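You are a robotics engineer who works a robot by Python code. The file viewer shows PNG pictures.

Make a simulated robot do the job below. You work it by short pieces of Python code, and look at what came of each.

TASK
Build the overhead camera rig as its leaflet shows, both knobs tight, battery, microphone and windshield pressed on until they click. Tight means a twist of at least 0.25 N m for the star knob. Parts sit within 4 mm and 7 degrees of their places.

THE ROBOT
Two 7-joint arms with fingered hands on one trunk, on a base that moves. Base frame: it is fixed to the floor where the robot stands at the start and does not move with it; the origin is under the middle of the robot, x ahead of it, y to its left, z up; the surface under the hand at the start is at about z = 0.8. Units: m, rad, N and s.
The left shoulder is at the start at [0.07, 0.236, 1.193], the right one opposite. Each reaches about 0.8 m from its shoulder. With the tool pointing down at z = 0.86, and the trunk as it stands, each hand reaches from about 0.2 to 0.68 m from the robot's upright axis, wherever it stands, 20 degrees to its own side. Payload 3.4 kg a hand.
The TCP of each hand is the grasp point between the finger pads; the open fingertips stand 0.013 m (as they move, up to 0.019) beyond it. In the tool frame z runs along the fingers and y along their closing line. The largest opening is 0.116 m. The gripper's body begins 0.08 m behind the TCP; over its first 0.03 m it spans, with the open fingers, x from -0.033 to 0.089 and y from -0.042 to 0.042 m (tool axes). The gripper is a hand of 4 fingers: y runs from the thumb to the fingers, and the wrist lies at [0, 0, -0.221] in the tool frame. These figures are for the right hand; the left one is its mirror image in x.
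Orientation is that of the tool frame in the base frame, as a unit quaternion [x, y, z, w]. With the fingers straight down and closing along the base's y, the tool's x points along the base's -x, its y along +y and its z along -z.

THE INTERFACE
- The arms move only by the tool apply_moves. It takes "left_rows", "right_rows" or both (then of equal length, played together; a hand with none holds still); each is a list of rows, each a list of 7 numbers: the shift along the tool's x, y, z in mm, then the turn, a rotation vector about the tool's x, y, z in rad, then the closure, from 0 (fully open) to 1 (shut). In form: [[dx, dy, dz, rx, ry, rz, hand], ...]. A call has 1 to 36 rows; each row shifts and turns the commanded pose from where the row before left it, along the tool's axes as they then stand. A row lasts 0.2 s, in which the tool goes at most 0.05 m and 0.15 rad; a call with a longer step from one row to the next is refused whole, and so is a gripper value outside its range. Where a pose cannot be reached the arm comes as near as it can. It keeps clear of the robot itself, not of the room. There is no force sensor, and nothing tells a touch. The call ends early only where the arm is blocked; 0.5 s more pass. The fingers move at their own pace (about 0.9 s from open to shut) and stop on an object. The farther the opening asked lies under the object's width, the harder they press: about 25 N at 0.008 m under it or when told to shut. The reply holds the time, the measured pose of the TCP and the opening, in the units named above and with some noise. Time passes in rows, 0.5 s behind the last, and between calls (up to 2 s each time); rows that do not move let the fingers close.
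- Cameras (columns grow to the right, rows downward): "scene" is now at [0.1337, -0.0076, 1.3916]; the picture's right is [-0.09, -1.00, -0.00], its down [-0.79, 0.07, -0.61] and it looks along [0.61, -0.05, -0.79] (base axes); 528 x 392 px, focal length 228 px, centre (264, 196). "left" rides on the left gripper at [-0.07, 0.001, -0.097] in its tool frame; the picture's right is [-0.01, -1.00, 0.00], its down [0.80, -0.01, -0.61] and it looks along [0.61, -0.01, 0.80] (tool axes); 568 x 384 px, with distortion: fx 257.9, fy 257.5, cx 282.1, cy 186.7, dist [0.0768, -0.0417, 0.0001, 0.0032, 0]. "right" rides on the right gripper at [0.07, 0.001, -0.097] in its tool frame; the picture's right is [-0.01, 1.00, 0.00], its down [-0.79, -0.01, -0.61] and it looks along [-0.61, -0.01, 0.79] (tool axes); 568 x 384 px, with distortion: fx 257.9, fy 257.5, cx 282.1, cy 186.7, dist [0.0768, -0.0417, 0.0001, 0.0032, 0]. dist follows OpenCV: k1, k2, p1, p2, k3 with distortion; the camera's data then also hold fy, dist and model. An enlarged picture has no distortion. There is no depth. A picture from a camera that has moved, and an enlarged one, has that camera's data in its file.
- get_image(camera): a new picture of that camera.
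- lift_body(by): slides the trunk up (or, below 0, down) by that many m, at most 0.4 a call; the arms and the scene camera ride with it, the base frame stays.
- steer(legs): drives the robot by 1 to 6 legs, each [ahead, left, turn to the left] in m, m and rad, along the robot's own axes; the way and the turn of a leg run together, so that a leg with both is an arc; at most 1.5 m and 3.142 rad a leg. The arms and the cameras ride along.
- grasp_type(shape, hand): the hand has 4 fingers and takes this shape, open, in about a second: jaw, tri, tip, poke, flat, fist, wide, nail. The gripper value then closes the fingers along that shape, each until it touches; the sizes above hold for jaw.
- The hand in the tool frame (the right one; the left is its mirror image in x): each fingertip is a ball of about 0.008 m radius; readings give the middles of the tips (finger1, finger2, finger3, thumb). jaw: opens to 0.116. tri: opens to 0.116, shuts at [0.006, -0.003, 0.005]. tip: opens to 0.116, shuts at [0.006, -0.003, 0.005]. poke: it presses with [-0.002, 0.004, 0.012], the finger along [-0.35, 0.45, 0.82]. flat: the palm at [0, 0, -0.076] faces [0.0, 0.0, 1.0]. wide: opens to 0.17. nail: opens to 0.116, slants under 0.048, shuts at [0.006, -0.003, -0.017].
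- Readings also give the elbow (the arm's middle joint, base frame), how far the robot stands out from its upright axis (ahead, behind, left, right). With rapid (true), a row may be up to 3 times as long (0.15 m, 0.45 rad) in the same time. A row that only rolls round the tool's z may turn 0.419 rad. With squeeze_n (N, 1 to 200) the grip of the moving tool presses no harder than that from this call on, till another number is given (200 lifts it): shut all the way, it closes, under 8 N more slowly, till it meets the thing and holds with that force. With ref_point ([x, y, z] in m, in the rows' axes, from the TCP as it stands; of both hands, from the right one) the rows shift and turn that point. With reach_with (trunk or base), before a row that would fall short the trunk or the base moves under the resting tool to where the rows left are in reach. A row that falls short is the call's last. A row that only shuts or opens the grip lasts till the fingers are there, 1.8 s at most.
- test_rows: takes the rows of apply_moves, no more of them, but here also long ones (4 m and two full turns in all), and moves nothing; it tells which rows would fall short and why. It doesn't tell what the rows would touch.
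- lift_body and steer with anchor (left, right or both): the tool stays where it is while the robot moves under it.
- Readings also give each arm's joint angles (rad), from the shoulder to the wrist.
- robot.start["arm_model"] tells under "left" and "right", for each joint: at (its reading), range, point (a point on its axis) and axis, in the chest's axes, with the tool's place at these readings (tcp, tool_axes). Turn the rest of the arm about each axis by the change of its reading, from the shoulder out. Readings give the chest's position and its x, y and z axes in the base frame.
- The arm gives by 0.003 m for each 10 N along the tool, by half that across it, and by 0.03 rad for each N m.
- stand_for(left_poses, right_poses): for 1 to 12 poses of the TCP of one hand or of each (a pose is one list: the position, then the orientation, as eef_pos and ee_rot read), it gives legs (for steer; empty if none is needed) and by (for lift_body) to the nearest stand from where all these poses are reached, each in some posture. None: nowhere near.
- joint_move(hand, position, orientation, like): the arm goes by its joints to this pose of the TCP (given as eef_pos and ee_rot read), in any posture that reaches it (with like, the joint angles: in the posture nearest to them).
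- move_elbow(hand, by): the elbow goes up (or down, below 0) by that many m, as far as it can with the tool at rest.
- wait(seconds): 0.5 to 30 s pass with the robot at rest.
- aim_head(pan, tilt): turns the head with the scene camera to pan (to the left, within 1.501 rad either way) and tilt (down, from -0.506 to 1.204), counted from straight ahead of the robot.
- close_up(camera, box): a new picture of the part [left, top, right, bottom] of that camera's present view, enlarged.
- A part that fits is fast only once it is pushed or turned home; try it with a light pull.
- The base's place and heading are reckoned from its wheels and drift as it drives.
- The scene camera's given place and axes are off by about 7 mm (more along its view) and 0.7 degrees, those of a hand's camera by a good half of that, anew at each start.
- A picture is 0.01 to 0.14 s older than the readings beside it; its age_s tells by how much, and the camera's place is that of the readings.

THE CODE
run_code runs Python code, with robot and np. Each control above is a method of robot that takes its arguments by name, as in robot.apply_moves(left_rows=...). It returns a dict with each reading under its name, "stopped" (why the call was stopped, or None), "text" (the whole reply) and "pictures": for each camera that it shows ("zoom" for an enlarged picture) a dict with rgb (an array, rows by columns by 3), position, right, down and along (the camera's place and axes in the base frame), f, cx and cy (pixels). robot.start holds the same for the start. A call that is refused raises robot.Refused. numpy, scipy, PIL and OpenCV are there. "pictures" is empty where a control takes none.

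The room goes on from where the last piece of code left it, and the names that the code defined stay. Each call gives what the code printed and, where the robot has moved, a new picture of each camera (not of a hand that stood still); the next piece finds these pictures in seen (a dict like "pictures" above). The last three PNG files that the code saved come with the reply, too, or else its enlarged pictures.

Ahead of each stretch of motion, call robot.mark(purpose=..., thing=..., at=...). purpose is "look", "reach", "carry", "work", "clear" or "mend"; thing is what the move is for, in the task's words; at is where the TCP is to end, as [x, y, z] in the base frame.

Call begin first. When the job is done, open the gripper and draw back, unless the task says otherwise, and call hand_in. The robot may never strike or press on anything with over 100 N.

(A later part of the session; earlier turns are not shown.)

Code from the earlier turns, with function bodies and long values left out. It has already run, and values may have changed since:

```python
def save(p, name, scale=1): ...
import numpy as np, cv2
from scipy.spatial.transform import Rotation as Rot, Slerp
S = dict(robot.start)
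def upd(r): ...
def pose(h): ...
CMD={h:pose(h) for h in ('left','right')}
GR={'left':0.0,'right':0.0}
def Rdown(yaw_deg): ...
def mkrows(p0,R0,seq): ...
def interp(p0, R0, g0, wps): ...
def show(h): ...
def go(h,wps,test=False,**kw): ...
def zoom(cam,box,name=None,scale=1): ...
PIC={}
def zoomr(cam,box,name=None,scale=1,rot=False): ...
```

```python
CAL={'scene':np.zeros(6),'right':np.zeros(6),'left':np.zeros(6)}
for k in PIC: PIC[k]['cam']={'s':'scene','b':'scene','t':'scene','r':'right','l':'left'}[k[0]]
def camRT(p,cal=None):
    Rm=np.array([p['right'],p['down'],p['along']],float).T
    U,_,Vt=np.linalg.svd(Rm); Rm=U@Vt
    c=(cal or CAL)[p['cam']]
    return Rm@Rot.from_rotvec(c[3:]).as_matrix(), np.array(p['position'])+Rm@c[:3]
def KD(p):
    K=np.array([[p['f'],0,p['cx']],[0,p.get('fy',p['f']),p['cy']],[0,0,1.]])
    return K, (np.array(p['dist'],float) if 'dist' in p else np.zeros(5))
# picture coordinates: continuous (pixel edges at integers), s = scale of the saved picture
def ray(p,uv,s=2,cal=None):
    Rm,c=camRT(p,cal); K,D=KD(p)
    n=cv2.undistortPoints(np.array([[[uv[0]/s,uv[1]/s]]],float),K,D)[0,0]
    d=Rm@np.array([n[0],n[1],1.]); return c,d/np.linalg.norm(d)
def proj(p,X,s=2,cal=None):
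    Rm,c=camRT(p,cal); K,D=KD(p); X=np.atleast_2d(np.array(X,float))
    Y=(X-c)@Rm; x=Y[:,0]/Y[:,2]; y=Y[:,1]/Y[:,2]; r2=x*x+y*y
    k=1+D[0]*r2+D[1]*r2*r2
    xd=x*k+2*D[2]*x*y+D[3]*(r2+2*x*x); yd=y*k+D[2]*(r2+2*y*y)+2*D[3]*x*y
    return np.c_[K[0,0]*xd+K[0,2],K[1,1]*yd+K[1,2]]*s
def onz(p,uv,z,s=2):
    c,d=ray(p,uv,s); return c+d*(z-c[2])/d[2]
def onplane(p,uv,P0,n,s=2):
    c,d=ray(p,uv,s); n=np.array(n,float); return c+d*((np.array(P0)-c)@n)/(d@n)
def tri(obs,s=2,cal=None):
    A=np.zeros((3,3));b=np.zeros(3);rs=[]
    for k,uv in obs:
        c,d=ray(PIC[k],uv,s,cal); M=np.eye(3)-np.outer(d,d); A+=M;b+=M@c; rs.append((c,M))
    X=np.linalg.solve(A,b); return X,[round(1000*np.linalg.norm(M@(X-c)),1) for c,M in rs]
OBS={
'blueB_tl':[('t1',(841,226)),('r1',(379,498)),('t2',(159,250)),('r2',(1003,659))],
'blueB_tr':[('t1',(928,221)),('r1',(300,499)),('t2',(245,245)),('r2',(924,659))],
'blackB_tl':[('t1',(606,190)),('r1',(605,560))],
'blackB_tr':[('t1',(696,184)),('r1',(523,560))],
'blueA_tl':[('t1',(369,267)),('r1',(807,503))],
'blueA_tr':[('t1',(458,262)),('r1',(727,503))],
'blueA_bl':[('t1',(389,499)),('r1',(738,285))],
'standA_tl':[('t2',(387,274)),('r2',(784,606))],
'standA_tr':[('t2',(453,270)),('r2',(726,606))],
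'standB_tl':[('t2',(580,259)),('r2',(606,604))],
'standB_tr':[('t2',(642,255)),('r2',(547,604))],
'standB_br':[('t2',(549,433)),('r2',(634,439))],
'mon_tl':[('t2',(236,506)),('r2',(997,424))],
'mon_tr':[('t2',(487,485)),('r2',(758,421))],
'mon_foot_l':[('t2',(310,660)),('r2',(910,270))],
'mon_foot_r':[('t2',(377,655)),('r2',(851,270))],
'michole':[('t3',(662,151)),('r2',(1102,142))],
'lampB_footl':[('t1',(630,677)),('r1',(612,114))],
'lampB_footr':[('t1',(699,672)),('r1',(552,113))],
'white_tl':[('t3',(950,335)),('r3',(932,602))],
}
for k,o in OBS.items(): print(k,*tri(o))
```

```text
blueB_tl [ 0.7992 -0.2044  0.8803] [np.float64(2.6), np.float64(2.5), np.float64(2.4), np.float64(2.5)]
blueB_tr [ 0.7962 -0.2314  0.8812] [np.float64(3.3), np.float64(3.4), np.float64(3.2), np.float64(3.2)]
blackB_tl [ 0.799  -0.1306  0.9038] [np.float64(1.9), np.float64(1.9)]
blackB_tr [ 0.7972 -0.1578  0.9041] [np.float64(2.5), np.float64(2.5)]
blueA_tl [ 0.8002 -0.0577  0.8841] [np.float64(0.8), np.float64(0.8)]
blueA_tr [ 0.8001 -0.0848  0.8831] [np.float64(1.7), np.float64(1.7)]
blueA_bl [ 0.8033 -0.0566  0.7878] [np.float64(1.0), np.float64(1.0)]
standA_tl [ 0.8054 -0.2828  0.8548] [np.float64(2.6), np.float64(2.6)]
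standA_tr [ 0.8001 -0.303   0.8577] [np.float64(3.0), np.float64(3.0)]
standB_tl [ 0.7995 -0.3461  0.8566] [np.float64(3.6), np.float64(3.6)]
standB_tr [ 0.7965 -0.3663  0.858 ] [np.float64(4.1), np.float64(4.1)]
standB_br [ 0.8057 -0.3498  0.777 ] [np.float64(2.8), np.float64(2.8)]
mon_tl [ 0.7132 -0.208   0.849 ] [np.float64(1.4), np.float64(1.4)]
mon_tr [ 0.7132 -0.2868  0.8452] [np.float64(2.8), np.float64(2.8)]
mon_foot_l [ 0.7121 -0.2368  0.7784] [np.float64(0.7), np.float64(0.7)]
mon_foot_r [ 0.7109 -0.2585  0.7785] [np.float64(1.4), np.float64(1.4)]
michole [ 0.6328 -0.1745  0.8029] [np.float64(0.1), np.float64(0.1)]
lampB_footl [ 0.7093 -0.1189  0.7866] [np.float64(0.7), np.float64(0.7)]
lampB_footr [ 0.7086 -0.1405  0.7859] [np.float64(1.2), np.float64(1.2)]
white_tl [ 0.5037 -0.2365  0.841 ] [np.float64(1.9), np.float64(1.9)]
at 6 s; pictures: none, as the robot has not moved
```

```python
PIC['l1']=robot.get_image(camera='left')['pictures']['left']; PIC['l1']['cam']='left'
save(PIC['l1'],'a.png',2); save(PIC['s0'],'b.png',2); save(PIC['l0'],'c.png',2)
for z in (0.77,0.78):
  print('z',z)
  for nm,k,uv,s in [('table FR','s0',(495,288),1),('table F','s0',(0,298),1),('tray FL','s0',(228,259),1),('tray FR','s0',(425,251),1),('tray BL','s0',(233,146),1),('table FL','l1',(99,35),1),('table F','l1',(567,76),1),('table F','l0',(0,108),1),('table F','l0',(567,152),1),('tray FL','l0',(330,82),1),('tray FL','r0',(539,27),1),('tray FR','r0',(58,10),1)]:
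    print(nm,k,onz(PIC[k],uv,z,s))
print('wall',onz(PIC['s0'],(373,335),0,1),onz(PIC['s0'],(392,390),0,1))
for nm,uv in [('FL',(145,263)),('FR',(338,258)),('BL',(203,157)),('BR',(374,154))]: pass
for nm,uv in [('frame FL',(237,396)),('frame FR',(590,617)),('frame BR',(767,346)),('frame BL',(446,187)),('plate BL',(418,43)),('plate BR',(1022,307)),('pegR',(836,545)),('pegL',(263,220)),('sL',(497,128)),('sR',(828,279))]:
    print(nm,onz(PIC['bp1'],uv,0.795))
```

```text
z 0.77
table FR s0 [ 0.257  -0.6287  0.77  ]
table F s0 [0.3446 0.6542 0.77  ]
tray FL s0 [0.3984 0.0722 0.77  ]
tray FR s0 [ 0.3726 -0.4992  0.77  ]
tray BL s0 [0.8909 0.0561 0.77  ]
table FL l1 [0.344  0.6336 0.77  ]
table F l1 [0.2987 0.0058 0.77  ]
table F l0 [0.3353 0.5685 0.77  ]
table F l0 [ 0.2634 -0.3741  0.77  ]
tray FL l0 [0.3814 0.0496 0.77  ]
tray FL r0 [0.3898 0.0859 0.77  ]
tray FR r0 [ 0.3643 -0.5108  0.77  ]
z 0.78
table FR s0 [ 0.255  -0.6187  0.78  ]
table F s0 [0.3412 0.6436 0.78  ]
tray FL s0 [0.3941 0.071  0.78  ]
tray FR s0 [ 0.3688 -0.4913  0.78  ]
tray BL s0 [0.8787 0.0551 0.78  ]
table FL l1 [0.3454 0.6276 0.78  ]
table F l1 [0.3013 0.016  0.78  ]
table F l0 [0.3392 0.5576 0.78  ]
table F l0 [ 0.2691 -0.3619  0.78  ]
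tray FL l0 [0.3842 0.0514 0.78  ]
tray FL r0 [0.3886 0.0776 0.78  ]
tray FR r0 [ 0.3637 -0.5037  0.78  ]
wall [ 0.2416 -0.5914  0.    ] [ 0.0203 -0.5958  0.    ]
frame FL [0.4359 0.517  0.795 ]
frame FR [0.4228 0.297  0.795 ]
frame BR [0.569 0.288 0.795]
frame BL [0.5834 0.5088 0.795 ]
plate BL [0.6721 0.6061 0.795 ]
plate BR [0.6453 0.1746 0.795 ]
pegR [0.4936 0.2128 0.795 ]
pegL [0.5216 0.5886 0.795 ]
sL [0.6328 0.5104 0.795 ]
sR [0.6185 0.2766 0.795 ]
at 6 s; pictures: a.png, b.png, c.png
```

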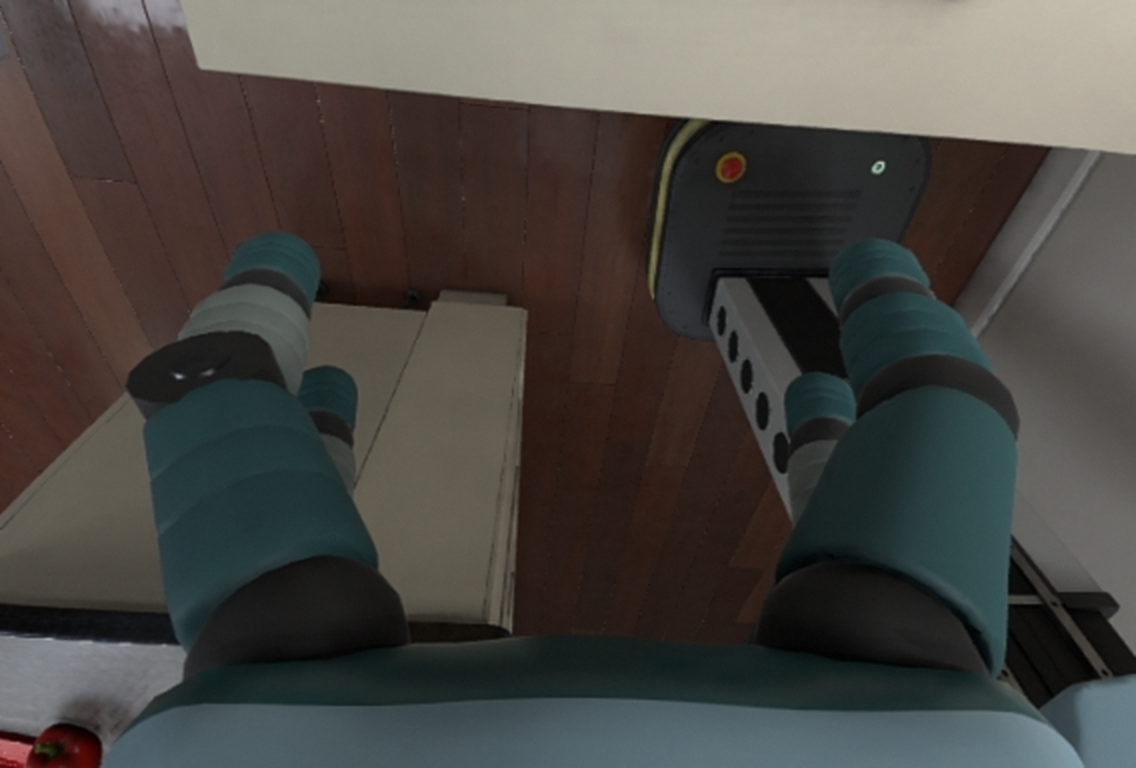

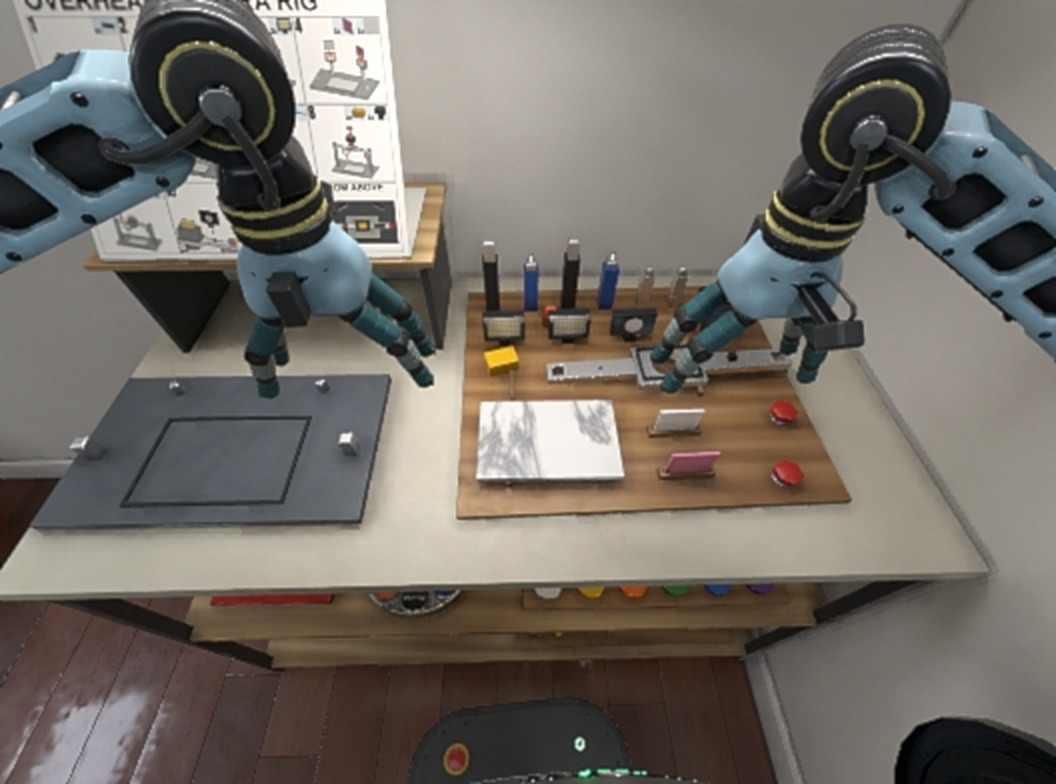

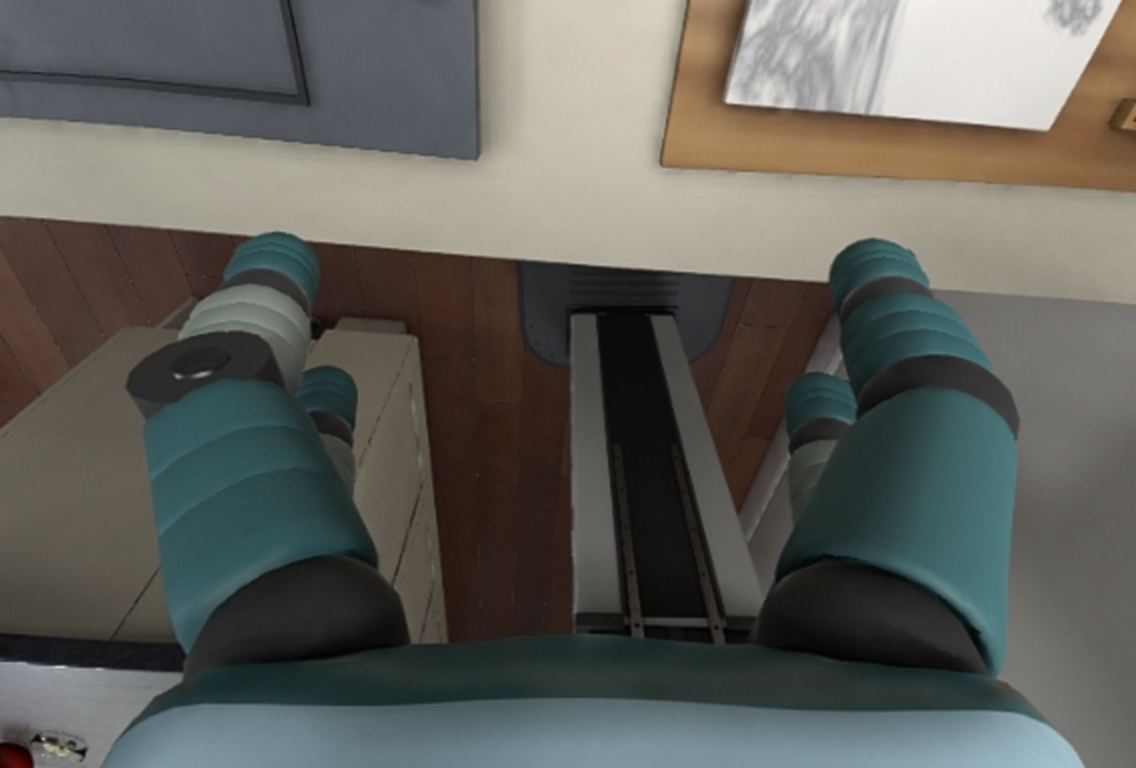

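```python
def snap(cam,key,name=None,scale=2):
    p=robot.get_image(camera=cam)['pictures'][cam]; p['cam']=cam; p['S']=dict(S); PIC[key]=p
    if name: save(p,name,scale)
    return p
def zm(cam,box,key,name=None,scale=2):
    p=zoom(cam,box); p['cam']=cam; p['S']=dict(S); PIC[key]=p
    if name: save(p,name,scale)
    return p
print(tri([('s0',(456,759)),('l1',(731,167))]), tri([('s0',(580,743)),('l1',(878,167))]))
robot.mark(purpose='look',thing='room for the base',at=[0.33,0.40,1.06])
r=upd(robot.aim_head(pan=0.0,tilt=1.15))
snap('scene','s2','a.png')
zm('scene',[170,240,360,392],'s2z','b.png')
zm('left',[310,40,480,180],'l1z','c.png')
```

```text
(array([0.1354, 0.1275, 0.2607]), [np.float64(10.1), np.float64(10.1)]) (array([ 0.1357, -0.1133,  0.2578]), [np.float64(6.5), np.float64(6.5)])
at 7 s; pictures: scene, a.png, b.png, c.png
```

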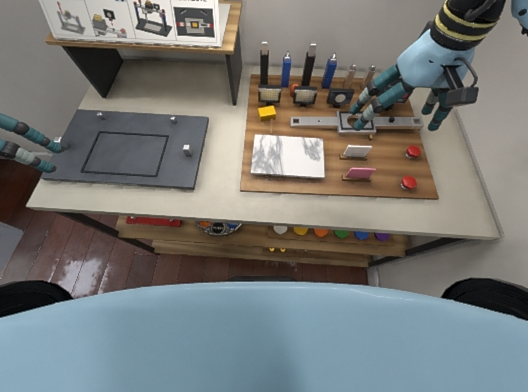

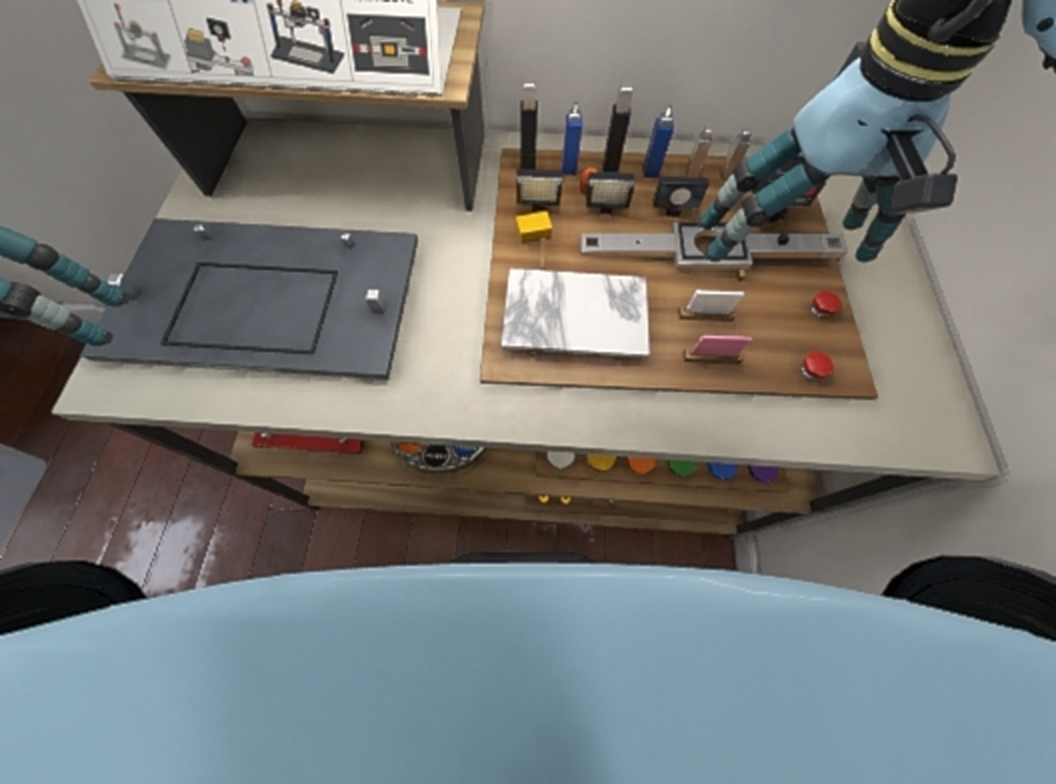

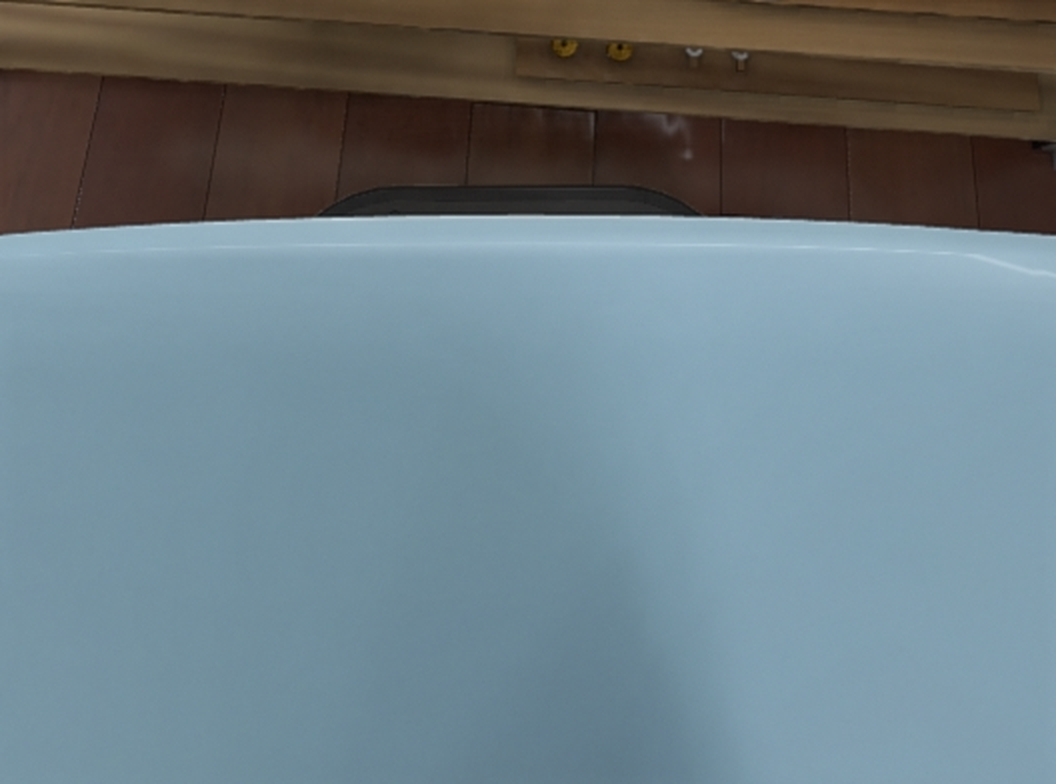

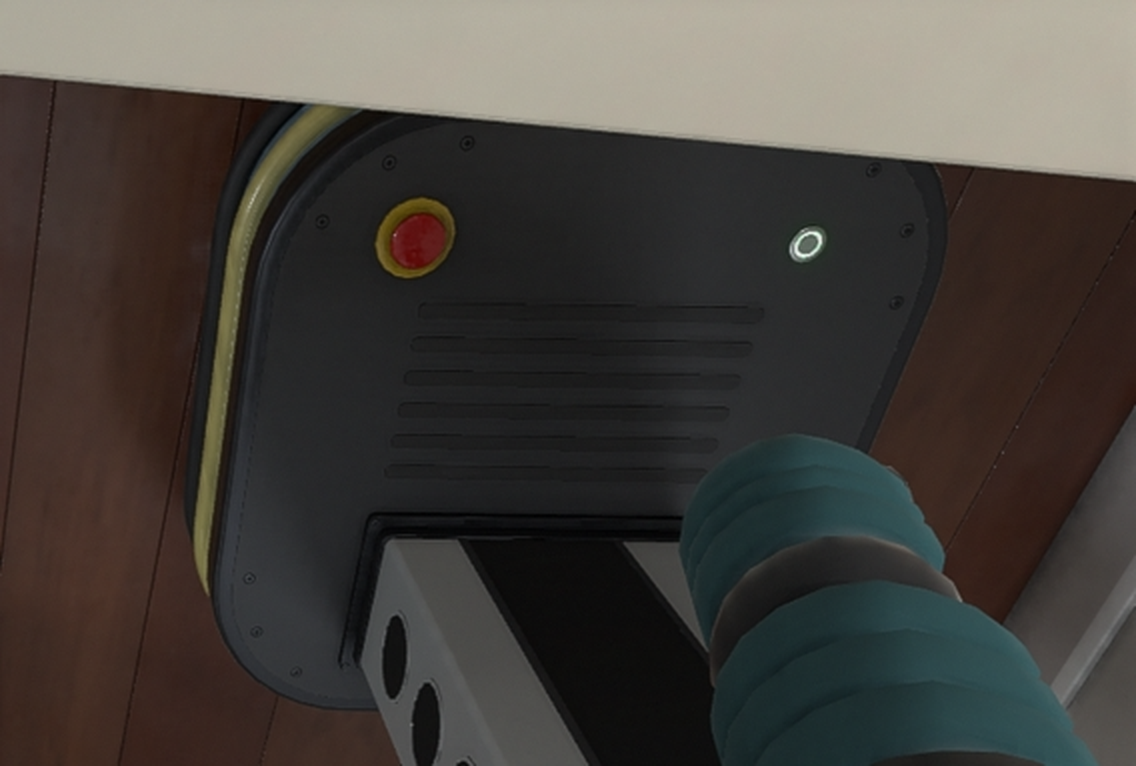

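```python
for uv in [(520,186),(380,188),(640,187),(320,214)]: print('base front',onz(PIC['s2z'],uv,0.25),onz(PIC['s2z'],uv,0.1))
for uv in [(200,390),(186,500),(230,200)]: print('base side',onz(PIC['l1z'],uv,0.05))
for uv in [(218,570),(255,290),(945,230),(330,708)]: print('base top',onz(PIC['l1z'],uv,0.25))
for uv in [(0,68),(528,104),(1055,140)]: print('shelf',onz(PIC['s2z'],uv,0.05),onz(PIC['s2z'],uv,0.1),onz(PIC['s2z'],uv,0.15))
print('cab',tri([('l1',(526,309)),('l0',(417,337))]), tri([('l1',(440,291)),('l0',(339,318))]))
print('wall',onz(PIC['l1'],(1048,148),0),onz(PIC['l1'],(955,305),0),onz(PIC['l0'],(738,515),0), onz(PIC['s2'],(1000,476),0.78), onz(PIC['s2'],(912,222),0.78))
print('stand',onz(PIC['s2'],(470,209),0.78),onz(PIC['s2'],(208,196),0.78))
from scipy.optimize import least_squares
AM=robot.start['arm_model']
def fk(h,q):
    m=AM[h]; R=np.eye(3); t=np.zeros(3); pts=[]
    for i in range(7):
        a=np.array(m['axis'][i]); a=a/np.linalg.norm(a); P=np.array(m['point'][i])
        pts.append(R@P+t)
        Ri=Rot.from_rotvec(a*(q[i]-m['at'][i])).as_matrix()
        t=R@(P-Ri@P)+t; R=R@Ri
    T=np.array(m['tool_axes']).T; U,_,Vt=np.linalg.svd(T); T=U@Vt
    return R@np.array(m['tcp'])+t, R@T, pts
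def chest(): return np.array(S['chest position']), np.array(S['chest axes']).T
c,C=chest()
for h in ('left','right'):
    p,R,pts=fk(h,S[h+'_joint angles']); print(h,C@p+c,pose(h)[0],C@pts[3]+c,S[h+'_elbow'])
    print([round(np.linalg.norm(pts[i+1]-pts[i]),3) for i in range(6)], np.linalg.norm(pts[3]-pts[1]),np.linalg.norm(pts[5]-pts[3]))
```

```text
base front [0.207  0.0026 0.25  ] [0.2192 0.0029 0.1   ]
base front [0.2053 0.1293 0.25  ] [0.2173 0.1465 0.1   ]
base front [ 0.2062 -0.106   0.25  ] [ 0.2183 -0.1203  0.1   ]
base front [0.1832 0.182  0.25  ] [0.1923 0.2062 0.1   ]
base side [-0.0353  0.2046  0.05  ]
base side [-0.1304  0.2059  0.05  ]
base side [0.109  0.1985 0.05  ]
base top [-0.0884  0.2127  0.25  ]
base top [0.1078 0.2127 0.25  ]
base top [ 0.1476 -0.2033  0.25  ]
base top [-0.2048  0.1141  0.25  ]
shelf [0.3472 0.58   0.05  ] [0.3384 0.5581 0.1   ] [0.3297 0.5362 0.15  ]
shelf [ 0.3084 -0.0057  0.05  ] [ 0.3011 -0.0055  0.1   ] [ 0.2938 -0.0052  0.15  ]
shelf [ 0.2705 -0.5766  0.05  ] [ 0.2647 -0.5548  0.1   ] [ 0.2588 -0.5329  0.15  ]
cab (array([-0.2251,  0.4842,  0.0918]), [np.float64(0.5), np.float64(0.5)]) (array([-0.2213,  0.7016,  0.0133]), [np.float64(1.3), np.float64(1.3)])
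wall [ 0.1047 -0.5946  0.    ] [-0.2651 -0.5776  0.    ] [-1.038  -0.5122  0.    ] [ 0.259  -0.6223  0.78  ] [ 0.6991 -0.6574  0.78  ]
stand [0.7285 0.1012 0.78  ] [0.7588 0.5652 0.78  ]
left [0.3247 0.4011 1.0626] [0.3276 0.3989 1.0616] [0.0527 0.5127 1.2012] [0.0552, 0.5101, 1.2008]
[np.float64(0.067), np.float64(0.082), np.float64(0.194), np.float64(0.101), np.float64(0.206), np.float64(0.055)] 0.27491578578521514 0.3048127564490388
right [ 0.4084 -0.2346  1.0638] [ 0.4133 -0.2363  1.0608] [ 0.2351 -0.4493  1.1548] [0.2365, -0.4537, 1.1538]
[np.float64(0.067), np.float64(0.082), np.float64(0.194), np.float64(0.101), np.float64(0.206), np.float64(0.055)] 0.2749912704030927 0.3048632107450666
at 7 s; pictures: none, as the robot has not moved
```

```python
zm('scene',[72,104,216,200],'s2p','a.png')
zm('scene',[234,118,346,200],'s2s','b.png')
zm('right',[310,10,550,180],'r0s','c.png')
```

```text
at 7 s; pictures: a.png, b.png, c.png
```

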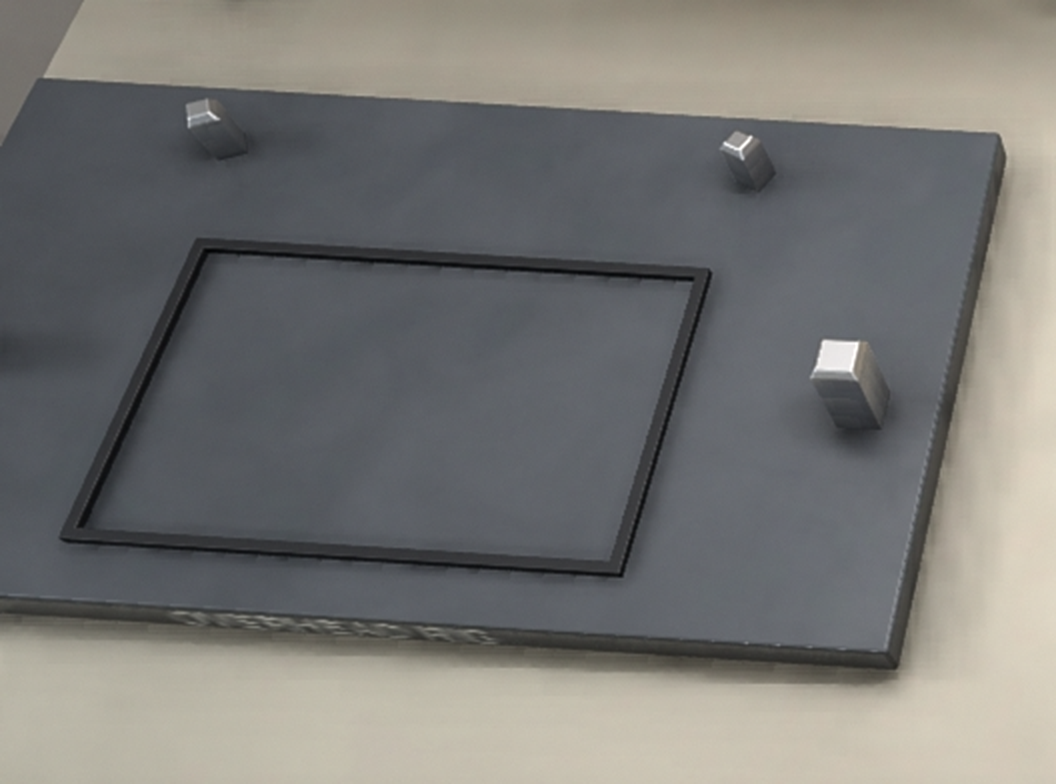

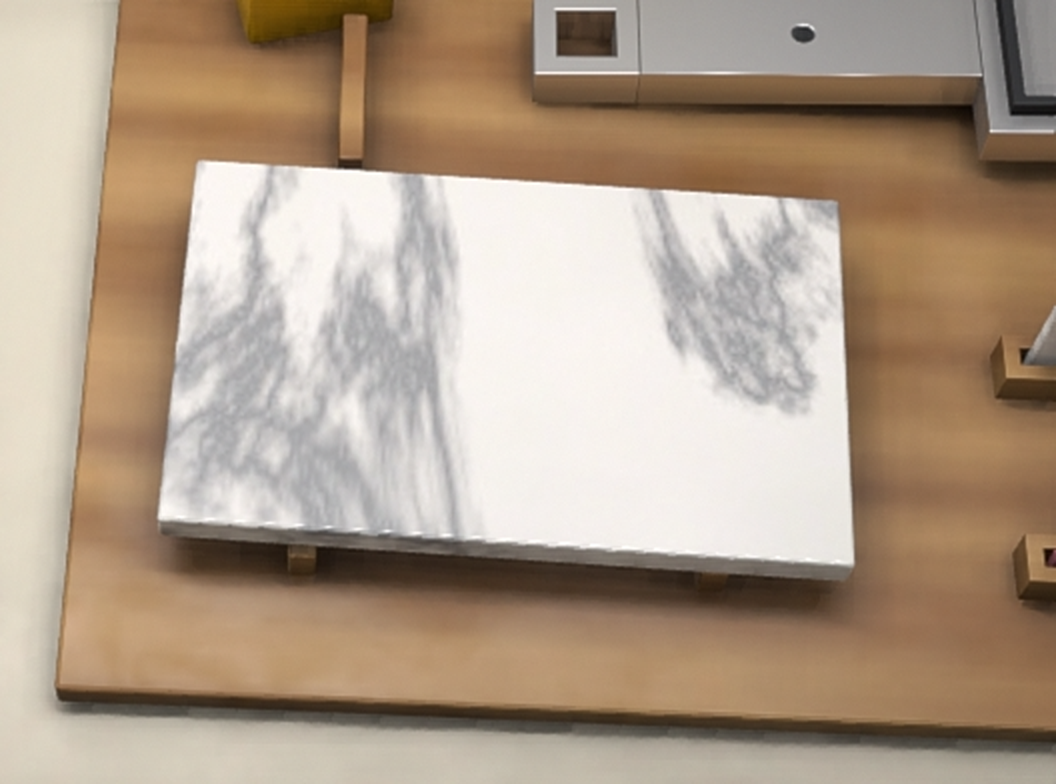

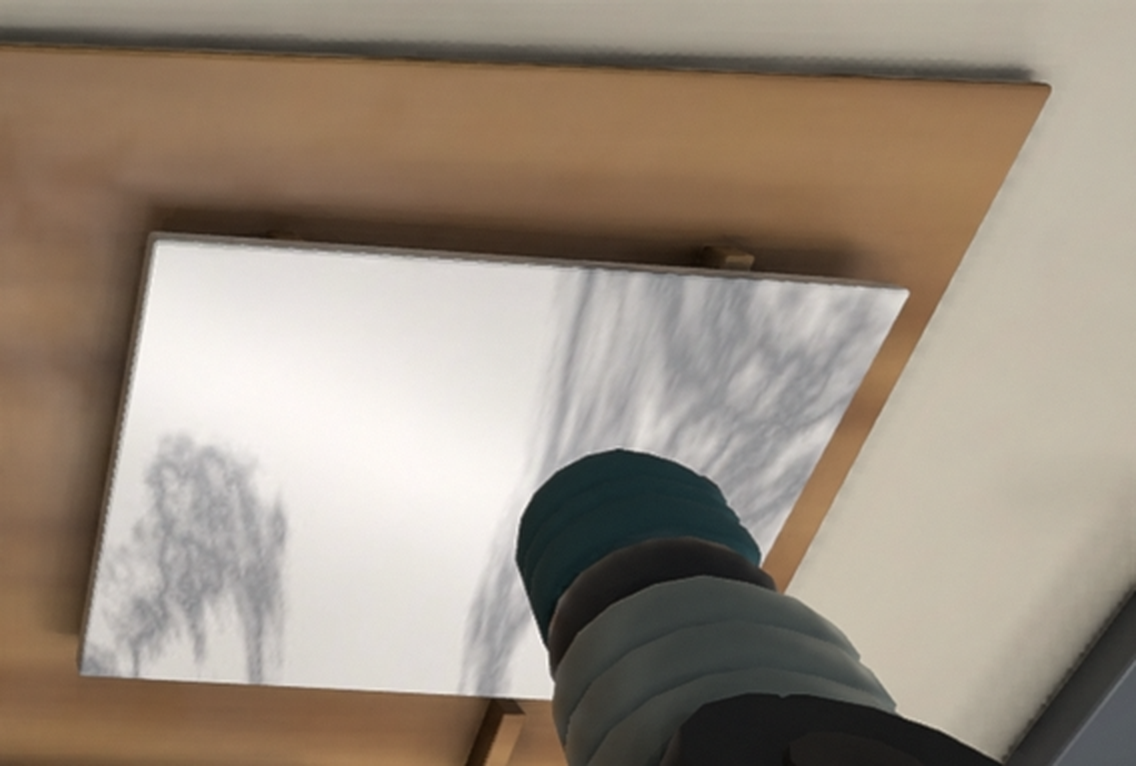

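```python
from scipy.sparse import lil_matrix
def add(k,**pts):
    for n,uv in pts.items():
        OBS.setdefault(n,[]); OBS[n]=[o for o in OBS[n] if o[0]!=k]+[(k,uv)]
add('s2p',fBL=(197,239),fBR=(711,269),fFR=(622,572),fFL=(60,537),pBL=(39,77),pBR=(1001,134),pFR=(894,653),pegR=(841,355),sR=(739,140),sL=(201,106))
add('bp1',fBL=(446,187),fBR=(767,346),fFR=(590,617),fFL=(237,396),pBL=(418,43),pBR=(1022,307),pegR=(840,477),sR=(826,247),sL=(496,100),pegL=(256,171))
add('l0',fFR=(308,105),pFR=(476,158),tFL=(662,165),gFL=(726,102),gFR=(1047,129))
add('s2s',gBL=(198,161),gBR=(837,201),gFR=(853,565),gFL=(159,519),tFL=(56,689),michole=(803,33))
add('t3',gBL=(118,360),gBR=(724,299),gFR=(809,648),gFL=(121,728))
add('r0s',gFR=(155,237),gFL=(909,291),gBR=(82,675),tFL=(1051,85))
OBS['standB_bl']=OBS.pop('standB_br')
SAMEZ=[['fBL','fBR','fFR','fFL'],['pBL','pBR','pFR'],['gBL','gBR','gFR','gFL'],['pegR','pegL'],['sR','sL'],['blueB_tl','blueB_tr','blueA_tl','blueA_tr'],['blackB_tl','blackB_tr'],['standA_tl','standA_tr','standB_tl','standB_tr'],['mon_tl','mon_tr'],['tFL','blueA_bl','standB_bl','mon_foot_l','mon_foot_r','lampB_footl','lampB_footr']]
RECT=[['fFL','fFR','fBR','fBL'],['gFL','gFR','gBR','gBL']]
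ZPRI={'fBL':(0.80,0.02),'pBL':(0.795,0.02),'pegR':(0.83,0.02),'sR':(0.815,0.02)}
EPO={0:np.zeros(3)}   # drift of the odometry frame per base stop: world = Rz(a)*odo + t
EP=0
LM={}
def epoch(p): return p.get('ep',0)
def w2o(X,e):  # world -> odometry frame
    c,s=np.cos(e[2]),np.sin(e[2]); d=np.atleast_2d(X)-np.array([e[0],e[1],0])
    return np.c_[c*d[:,0]+s*d[:,1],-s*d[:,0]+c*d[:,1],d[:,2]]
def o2w(X,e):
    c,s=np.cos(e[2]),np.sin(e[2]); d=np.atleast_2d(X)
    return np.c_[c*d[:,0]-s*d[:,1]+e[0],s*d[:,0]+c*d[:,1]+e[1],d[:,2]]
def BA(verbose=True,thr=3):
    names=[n for n in OBS if len(OBS[n])>0]; cams=['scene','right','left']
    pics=sorted({k for n in names for k,_ in OBS[n]})
    def grp(k):
        p=PIC[k]; return p.get('grp',k)
    grps=sorted({grp(k) for k in pics}); eps=[e for e in sorted(EPO) if e!=0]
    X0=[]
    for n in names:
        if n in LM: X0.append(LM[n]); continue
        cs=np.array([PIC[k]['position'] for k,_ in OBS[n]])
        if np.ptp(cs,axis=0).max()>0.08: X0.append(tri(OBS[n])[0])
        else: X0.append(onz(PIC[OBS[n][0][0]],OBS[n][0][1],0.81))
    nC,nG,nE=18,6*len(grps),3*len(eps)
    x0=np.r_[np.concatenate([CAL[c] for c in cams]),np.zeros(nG),np.concatenate([EPO[e] for e in eps]+[np.zeros(0)]),np.ravel(X0)]
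    idx={n:i for i,n in enumerate(names)}
    per={k:([idx[n] for n in names for kk,_ in OBS[n] if kk==k],np.array([uv for n in names for kk,uv in OBS[n] if kk==k],float)) for k in pics}
    def unpack(x):
        cal={c:x[6*i:6*i+6] for i,c in enumerate(cams)}
        G={g:x[nC+6*i:nC+6*i+6] for i,g in enumerate(grps)}
        E={0:np.zeros(3)}; E.update({e:x[nC+nG+3*i:nC+nG+3*i+3] for i,e in enumerate(eps)})
        return cal,G,E,x[nC+nG+nE:].reshape(-1,3)
    def res(x,det=False):
        cal,G,E,X=unpack(x); out=[]; D={}
        for k in pics:
            p=PIC[k]; ii,uv=per[k]; cc={p['cam']:cal[p['cam']]+G[grp(k)]}
            r=proj(p,w2o(X[ii],E[epoch(p)]),2,cc)-uv; D[k]=(ii,r); out.append(r.ravel()/p.get('sig',1.5))
        if det: return D
        out.append(cal['scene']/np.array([.004,.004,.007,.008,.008,.008]))
        for c in ('right','left'): out.append(cal[c]/np.array([.0025,.0025,.004,.005,.005,.005]))
        for g in grps: out.append(G[g]/np.array([.0003]*3+[.001]*3))
        for e in eps: out.append(E[e]/np.array([.03,.03,.05]))
        for gz in SAMEZ:
            ii=[idx[n] for n in gz if n in idx]
            if len(ii)>1: out.append((X[ii,2]-X[ii,2].mean())/0.0002)
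        for rc in RECT:
            if all(n in idx for n in rc):
                a,b,c,d=[X[idx[n]] for n in rc]
                out.append((a+c-b-d)[:2]/0.0003); out.append([(np.linalg.norm(a-c)-np.linalg.norm(b-d))/0.0003])
        for n,(z,s) in ZPRI.items():
            if n in idx: out.append([(X[idx[n],2]-z)/s])
        out.append((X[:,2]-0.85)/0.3)
        return np.concatenate(out)
    sol=least_squares(res,x0,loss='soft_l1',f_scale=2.0,x_scale=0.001,max_nfev=40)
    cal,G,E,X=unpack(sol.x); CAL.update({c:cal[c].copy() for c in cams}); EPO.update({e:E[e].copy() for e in eps})
    for n in names: LM[n]=X[idx[n]].copy()
    cov=np.linalg.pinv(sol.jac.T@sol.jac); sd=np.sqrt(np.diag(cov))
    global LSD,GRP; LSD={n:sd[nC+nG+nE+3*idx[n]:nC+nG+nE+3*idx[n]+3] for n in names}; GRP={g:G[g].copy() for g in grps}
    if verbose:
        for i,c in enumerate(cams): print(c,(CAL[c][:3]*1000).round(1),np.degrees(CAL[c][3:]).round(2),'sd',(sd[6*i:6*i+3]*1000).round(1),np.degrees(sd[6*i+3:6*i+6]).round(2))
        for e in eps: print('epoch',e,(EPO[e][:2]*1000).round(1),np.degrees(EPO[e][2]).round(2))
        D=res(sol.x,True); al=np.concatenate([r.ravel() for _,r in D.values()]); print('rms',al.std().round(2),'n',len(al))
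        for k,(ii,r) in D.items():
            for i,rr in zip(ii,r):
                if np.abs(rr).max()>thr: print('  big',k,names[i],rr.round(1))
def lm(*ns):
    for n in ns: print(n,LM[n],(LSD[n]*1000).round(1))
for k in ('t1','t2','t3'): PIC[k]['grp']='s1'
for k in ('s2p','s2s'): PIC[k]['grp']='s2'
for k in ('r1','r2','r3','r0s'): PIC[k]['grp']='r1'
BA(); lm(*LM)
```

```text
scene [ 2.4 -1.2  7.9] [0.14 0.62 0.05] sd [1.9 1.7 1.5] [0.16 0.13 0.1 ]
right [-0.6  1.2  5.3] [ 0.1  -0.04  0.39] sd [2.  1.8 2.3] [0.15 0.16 0.13]
left [-1.8  1.6 -2.8] [-0.1   0.01 -0.06] sd [2.  2.3 2.1] [0.27 0.21 0.22]
rms 0.84 n 166
blueB_tl [ 0.7783 -0.2092  0.8938] [4.2 2.3 3.3]
blueB_tr [ 0.7764 -0.2351  0.8939] [4.2 2.4 3.3]
blackB_tl [ 0.7821 -0.1387  0.9139] [4.2 2.1 3.2]
blackB_tr [ 0.7804 -0.1648  0.9139] [4.2 2.2 3.2]
blueA_tl [ 0.7852 -0.0685  0.8939] [4.1 2.  3.3]
blueA_tr [ 0.7835 -0.0947  0.8938] [4.1 2.1 3.3]
blueA_bl [ 0.7828 -0.0684  0.8058] [4.2 2.1 3.6]
standA_tl [ 0.777  -0.2823  0.8747] [4.6 2.7 3.5]
standA_tr [ 0.7754 -0.3024  0.8747] [4.6 2.8 3.5]
standB_tl [ 0.7732 -0.3428  0.8747] [4.7 3.  3.5]
standB_tr [ 0.7719 -0.3625  0.8748] [4.7 3.1 3.5]
mon_tl [ 0.6924 -0.2118  0.8674] [3.8 2.2 3.5]
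mon_tr [ 0.6881 -0.2851  0.8674] [3.9 2.5 3.5]
mon_foot_l [ 0.6864 -0.2381  0.8058] [3.7 2.4 3.6]
mon_foot_r [ 0.6851 -0.2584  0.8058] [3.7 2.4 3.6]
michole [ 0.6166 -0.1797  0.8239] [3.3 2.1 3.7]
lampB_footl [ 0.6917 -0.1274  0.8058] [3.7 2.  3.6]
lampB_footr [ 0.6901 -0.1479  0.8058] [3.7 2.1 3.6]
white_tl [ 0.4934 -0.2373  0.8616] [2.7 2.1 3.7]
fBL [0.5812 0.4867 0.8174] [3.2 3.5 3.8]
fBR [0.5663 0.2745 0.8173] [3.1 2.5 3.8]
fFR [0.4252 0.2843 0.8174] [2.3 2.4 3.8]
fFL [0.4401 0.4965 0.8174] [2.4 3.5 3.8]
pBL [0.6747 0.5863 0.8106] [3.9 4.3 3.8]
pBR [0.6444 0.1656 0.8106] [3.6 2.2 3.8]
pFR [0.3948 0.1817 0.8106] [2.1 2.  3.8]
pegR [0.5087 0.208  0.8375] [4.6 2.8 6.6]
sR [0.6203 0.2667 0.8322] [5.4 3.3 6.1]
sL [0.6371 0.4917 0.8322] [5.7 5.5 6.1]
pegL [0.5346 0.576  0.8375] [4.7 6.4 6.6]
tFL [0.3886 0.0567 0.8058] [2.  1.7 3.6]
gFL [0.4319 0.0269 0.8283] [2.2 1.6 3.4]
gFR [ 0.4165 -0.172   0.8282] [2.2 1.8 3.4]
gBL [0.5608 0.017  0.8282] [2.8 1.7 3.4]
gBR [ 0.5455 -0.1819  0.8283] [2.8 2.  3.4]
standB_bl [ 0.7718 -0.3437  0.8058] [4.4 3.  3.6]
at 7 s; pictures: none, as the robot has not moved
```

```python
def Rt(yaw,tilt=0,flip=False):
    # tool z leans forward (toward yaw) by tilt; flip = rolled by 180 degrees
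    R=Rot.from_euler('z',yaw,degrees=True).as_matrix()@Rot.from_euler('y',-tilt,degrees=True).as_matrix()@np.diag([-1.,1.,-1.])
    return R@np.diag([-1.,-1.,1.]) if flip else R
def resample(seq,p0,R0,g0,n):
    full=[(p0,R0,g0)]+seq; out=[]
    for i in range(1,n+1):
        t=i*len(seq)/n; k=min(int(np.floor(t)),len(seq)-1); f=t-k
        a,b=full[k],full[k+1]
        out.append((a[0]+(b[0]-a[0])*f, a[1]@Rot.from_rotvec(Rot.from_matrix(a[1].T@b[1]).as_rotvec()*f).as_matrix(), a[2]+(b[2]-a[2])*f))
    return out
def go2(L,Rr,test=False,**kw):
    sq={h:interp(*CMD[h],GR[h],w) for h,w in (('left',L),('right',Rr))}
    n=max(len(s) for s in sq.values()); assert n<=36
    sq={h:(s if len(s)==n else resample(s,*CMD[h],GR[h],n)) for h,s in sq.items()}
    rows={h+'_rows':mkrows(*CMD[h],sq[h]) for h in sq}
    if test:
        r=robot.test_rows(**rows); print(n,r['text']); return r
    r=upd(robot.apply_moves(**rows,**kw))
    for h in sq:
        CMD[h]=sq[h][-1][:2]; GR[h]=sq[h][-1][2]
        if r.get('stopped'): CMD[h]=pose(h)
        show(h)
    return r
go2([dict(p=[0.47,0.36,0.99],R=Rt(50)),dict(p=[0.489,-0.077,0.92],R=Rt(85.6)),dict(p=[0.489,-0.077,0.825])],[dict(p=[0.55,-0.34,1.02],R=Rt(-4,15))],test=True)
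robot.mark(purpose='reach',thing='stage board',at=[0.489,-0.077,0.825])
r=upd(robot.grasp_type(shape='wide',hand='left')); print(S['left_fingertips'],S['left_gripper_width'])
r=go2([dict(p=[0.47,0.36,0.99],R=Rt(50))],[dict(p=[0.55,-0.34,1.02],R=Rt(-4,15))])
```

```text
20 every row is in reach
left fingertips at the last pose, as now bent (base frame): [[0.424, -0.053, 0.82], [0.421, -0.091, 0.82], [0.553, -0.101, 0.82], [0.555, -0.063, 0.82]]
right fingertips at the last pose, as now bent (base frame): [[0.537, -0.273, 1.012], [0.574, -0.275, 1.022], [0.565, -0.407, 1.022], [0.528, -0.405, 1.012]]
[[-0.0192, 0.0945, -0.0134], [0.019, 0.0942, -0.014], [0.0197, -0.0942, -0.0134], [-0.0195, -0.0942, -0.0128]] 0.1698
left pos [0.4681 0.3595 0.9902] err mm [-1.9 -0.5  0.2] rot err deg [0.   0.   0.16] w 0.1698 q [1.435, 1.23, -1.353, 1.752, -1.599, 1.665, -0.178]
right pos [ 0.5526 -0.3417  1.0219] err mm [ 2.6 -1.7  1.9] rot err deg [ 0.15 -0.07  0.21] w 0.1163 q [1.283, 1.065, -1.073, 1.648, -1.84, 1.602, 2.152]
at 10 s; pictures: scene, right, left
```

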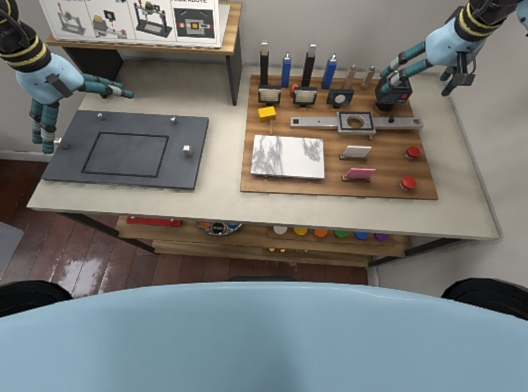

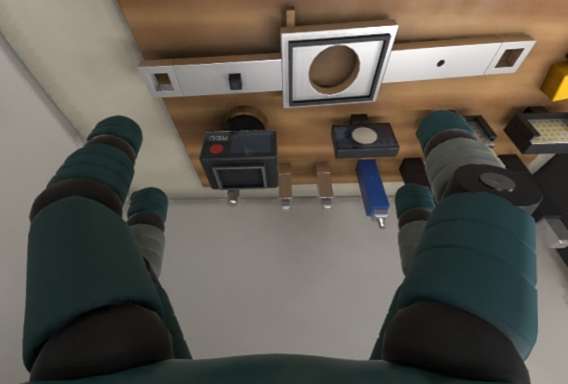

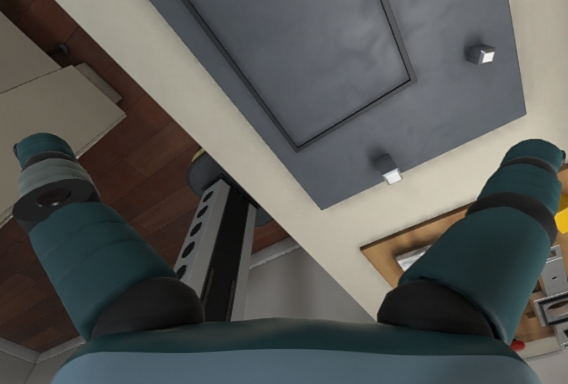

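```python
zm('left',[270,20,540,220],'l2','a.png')
zm('right',[185,95,405,240],'r4','b.png')
zm('right',[130,5,545,130],'r5','c.png')
PIC['r4']['grp']='r4';PIC['r5']['grp']='r4'
```

```text
at 10 s; pictures: a.png, b.png, c.png
```

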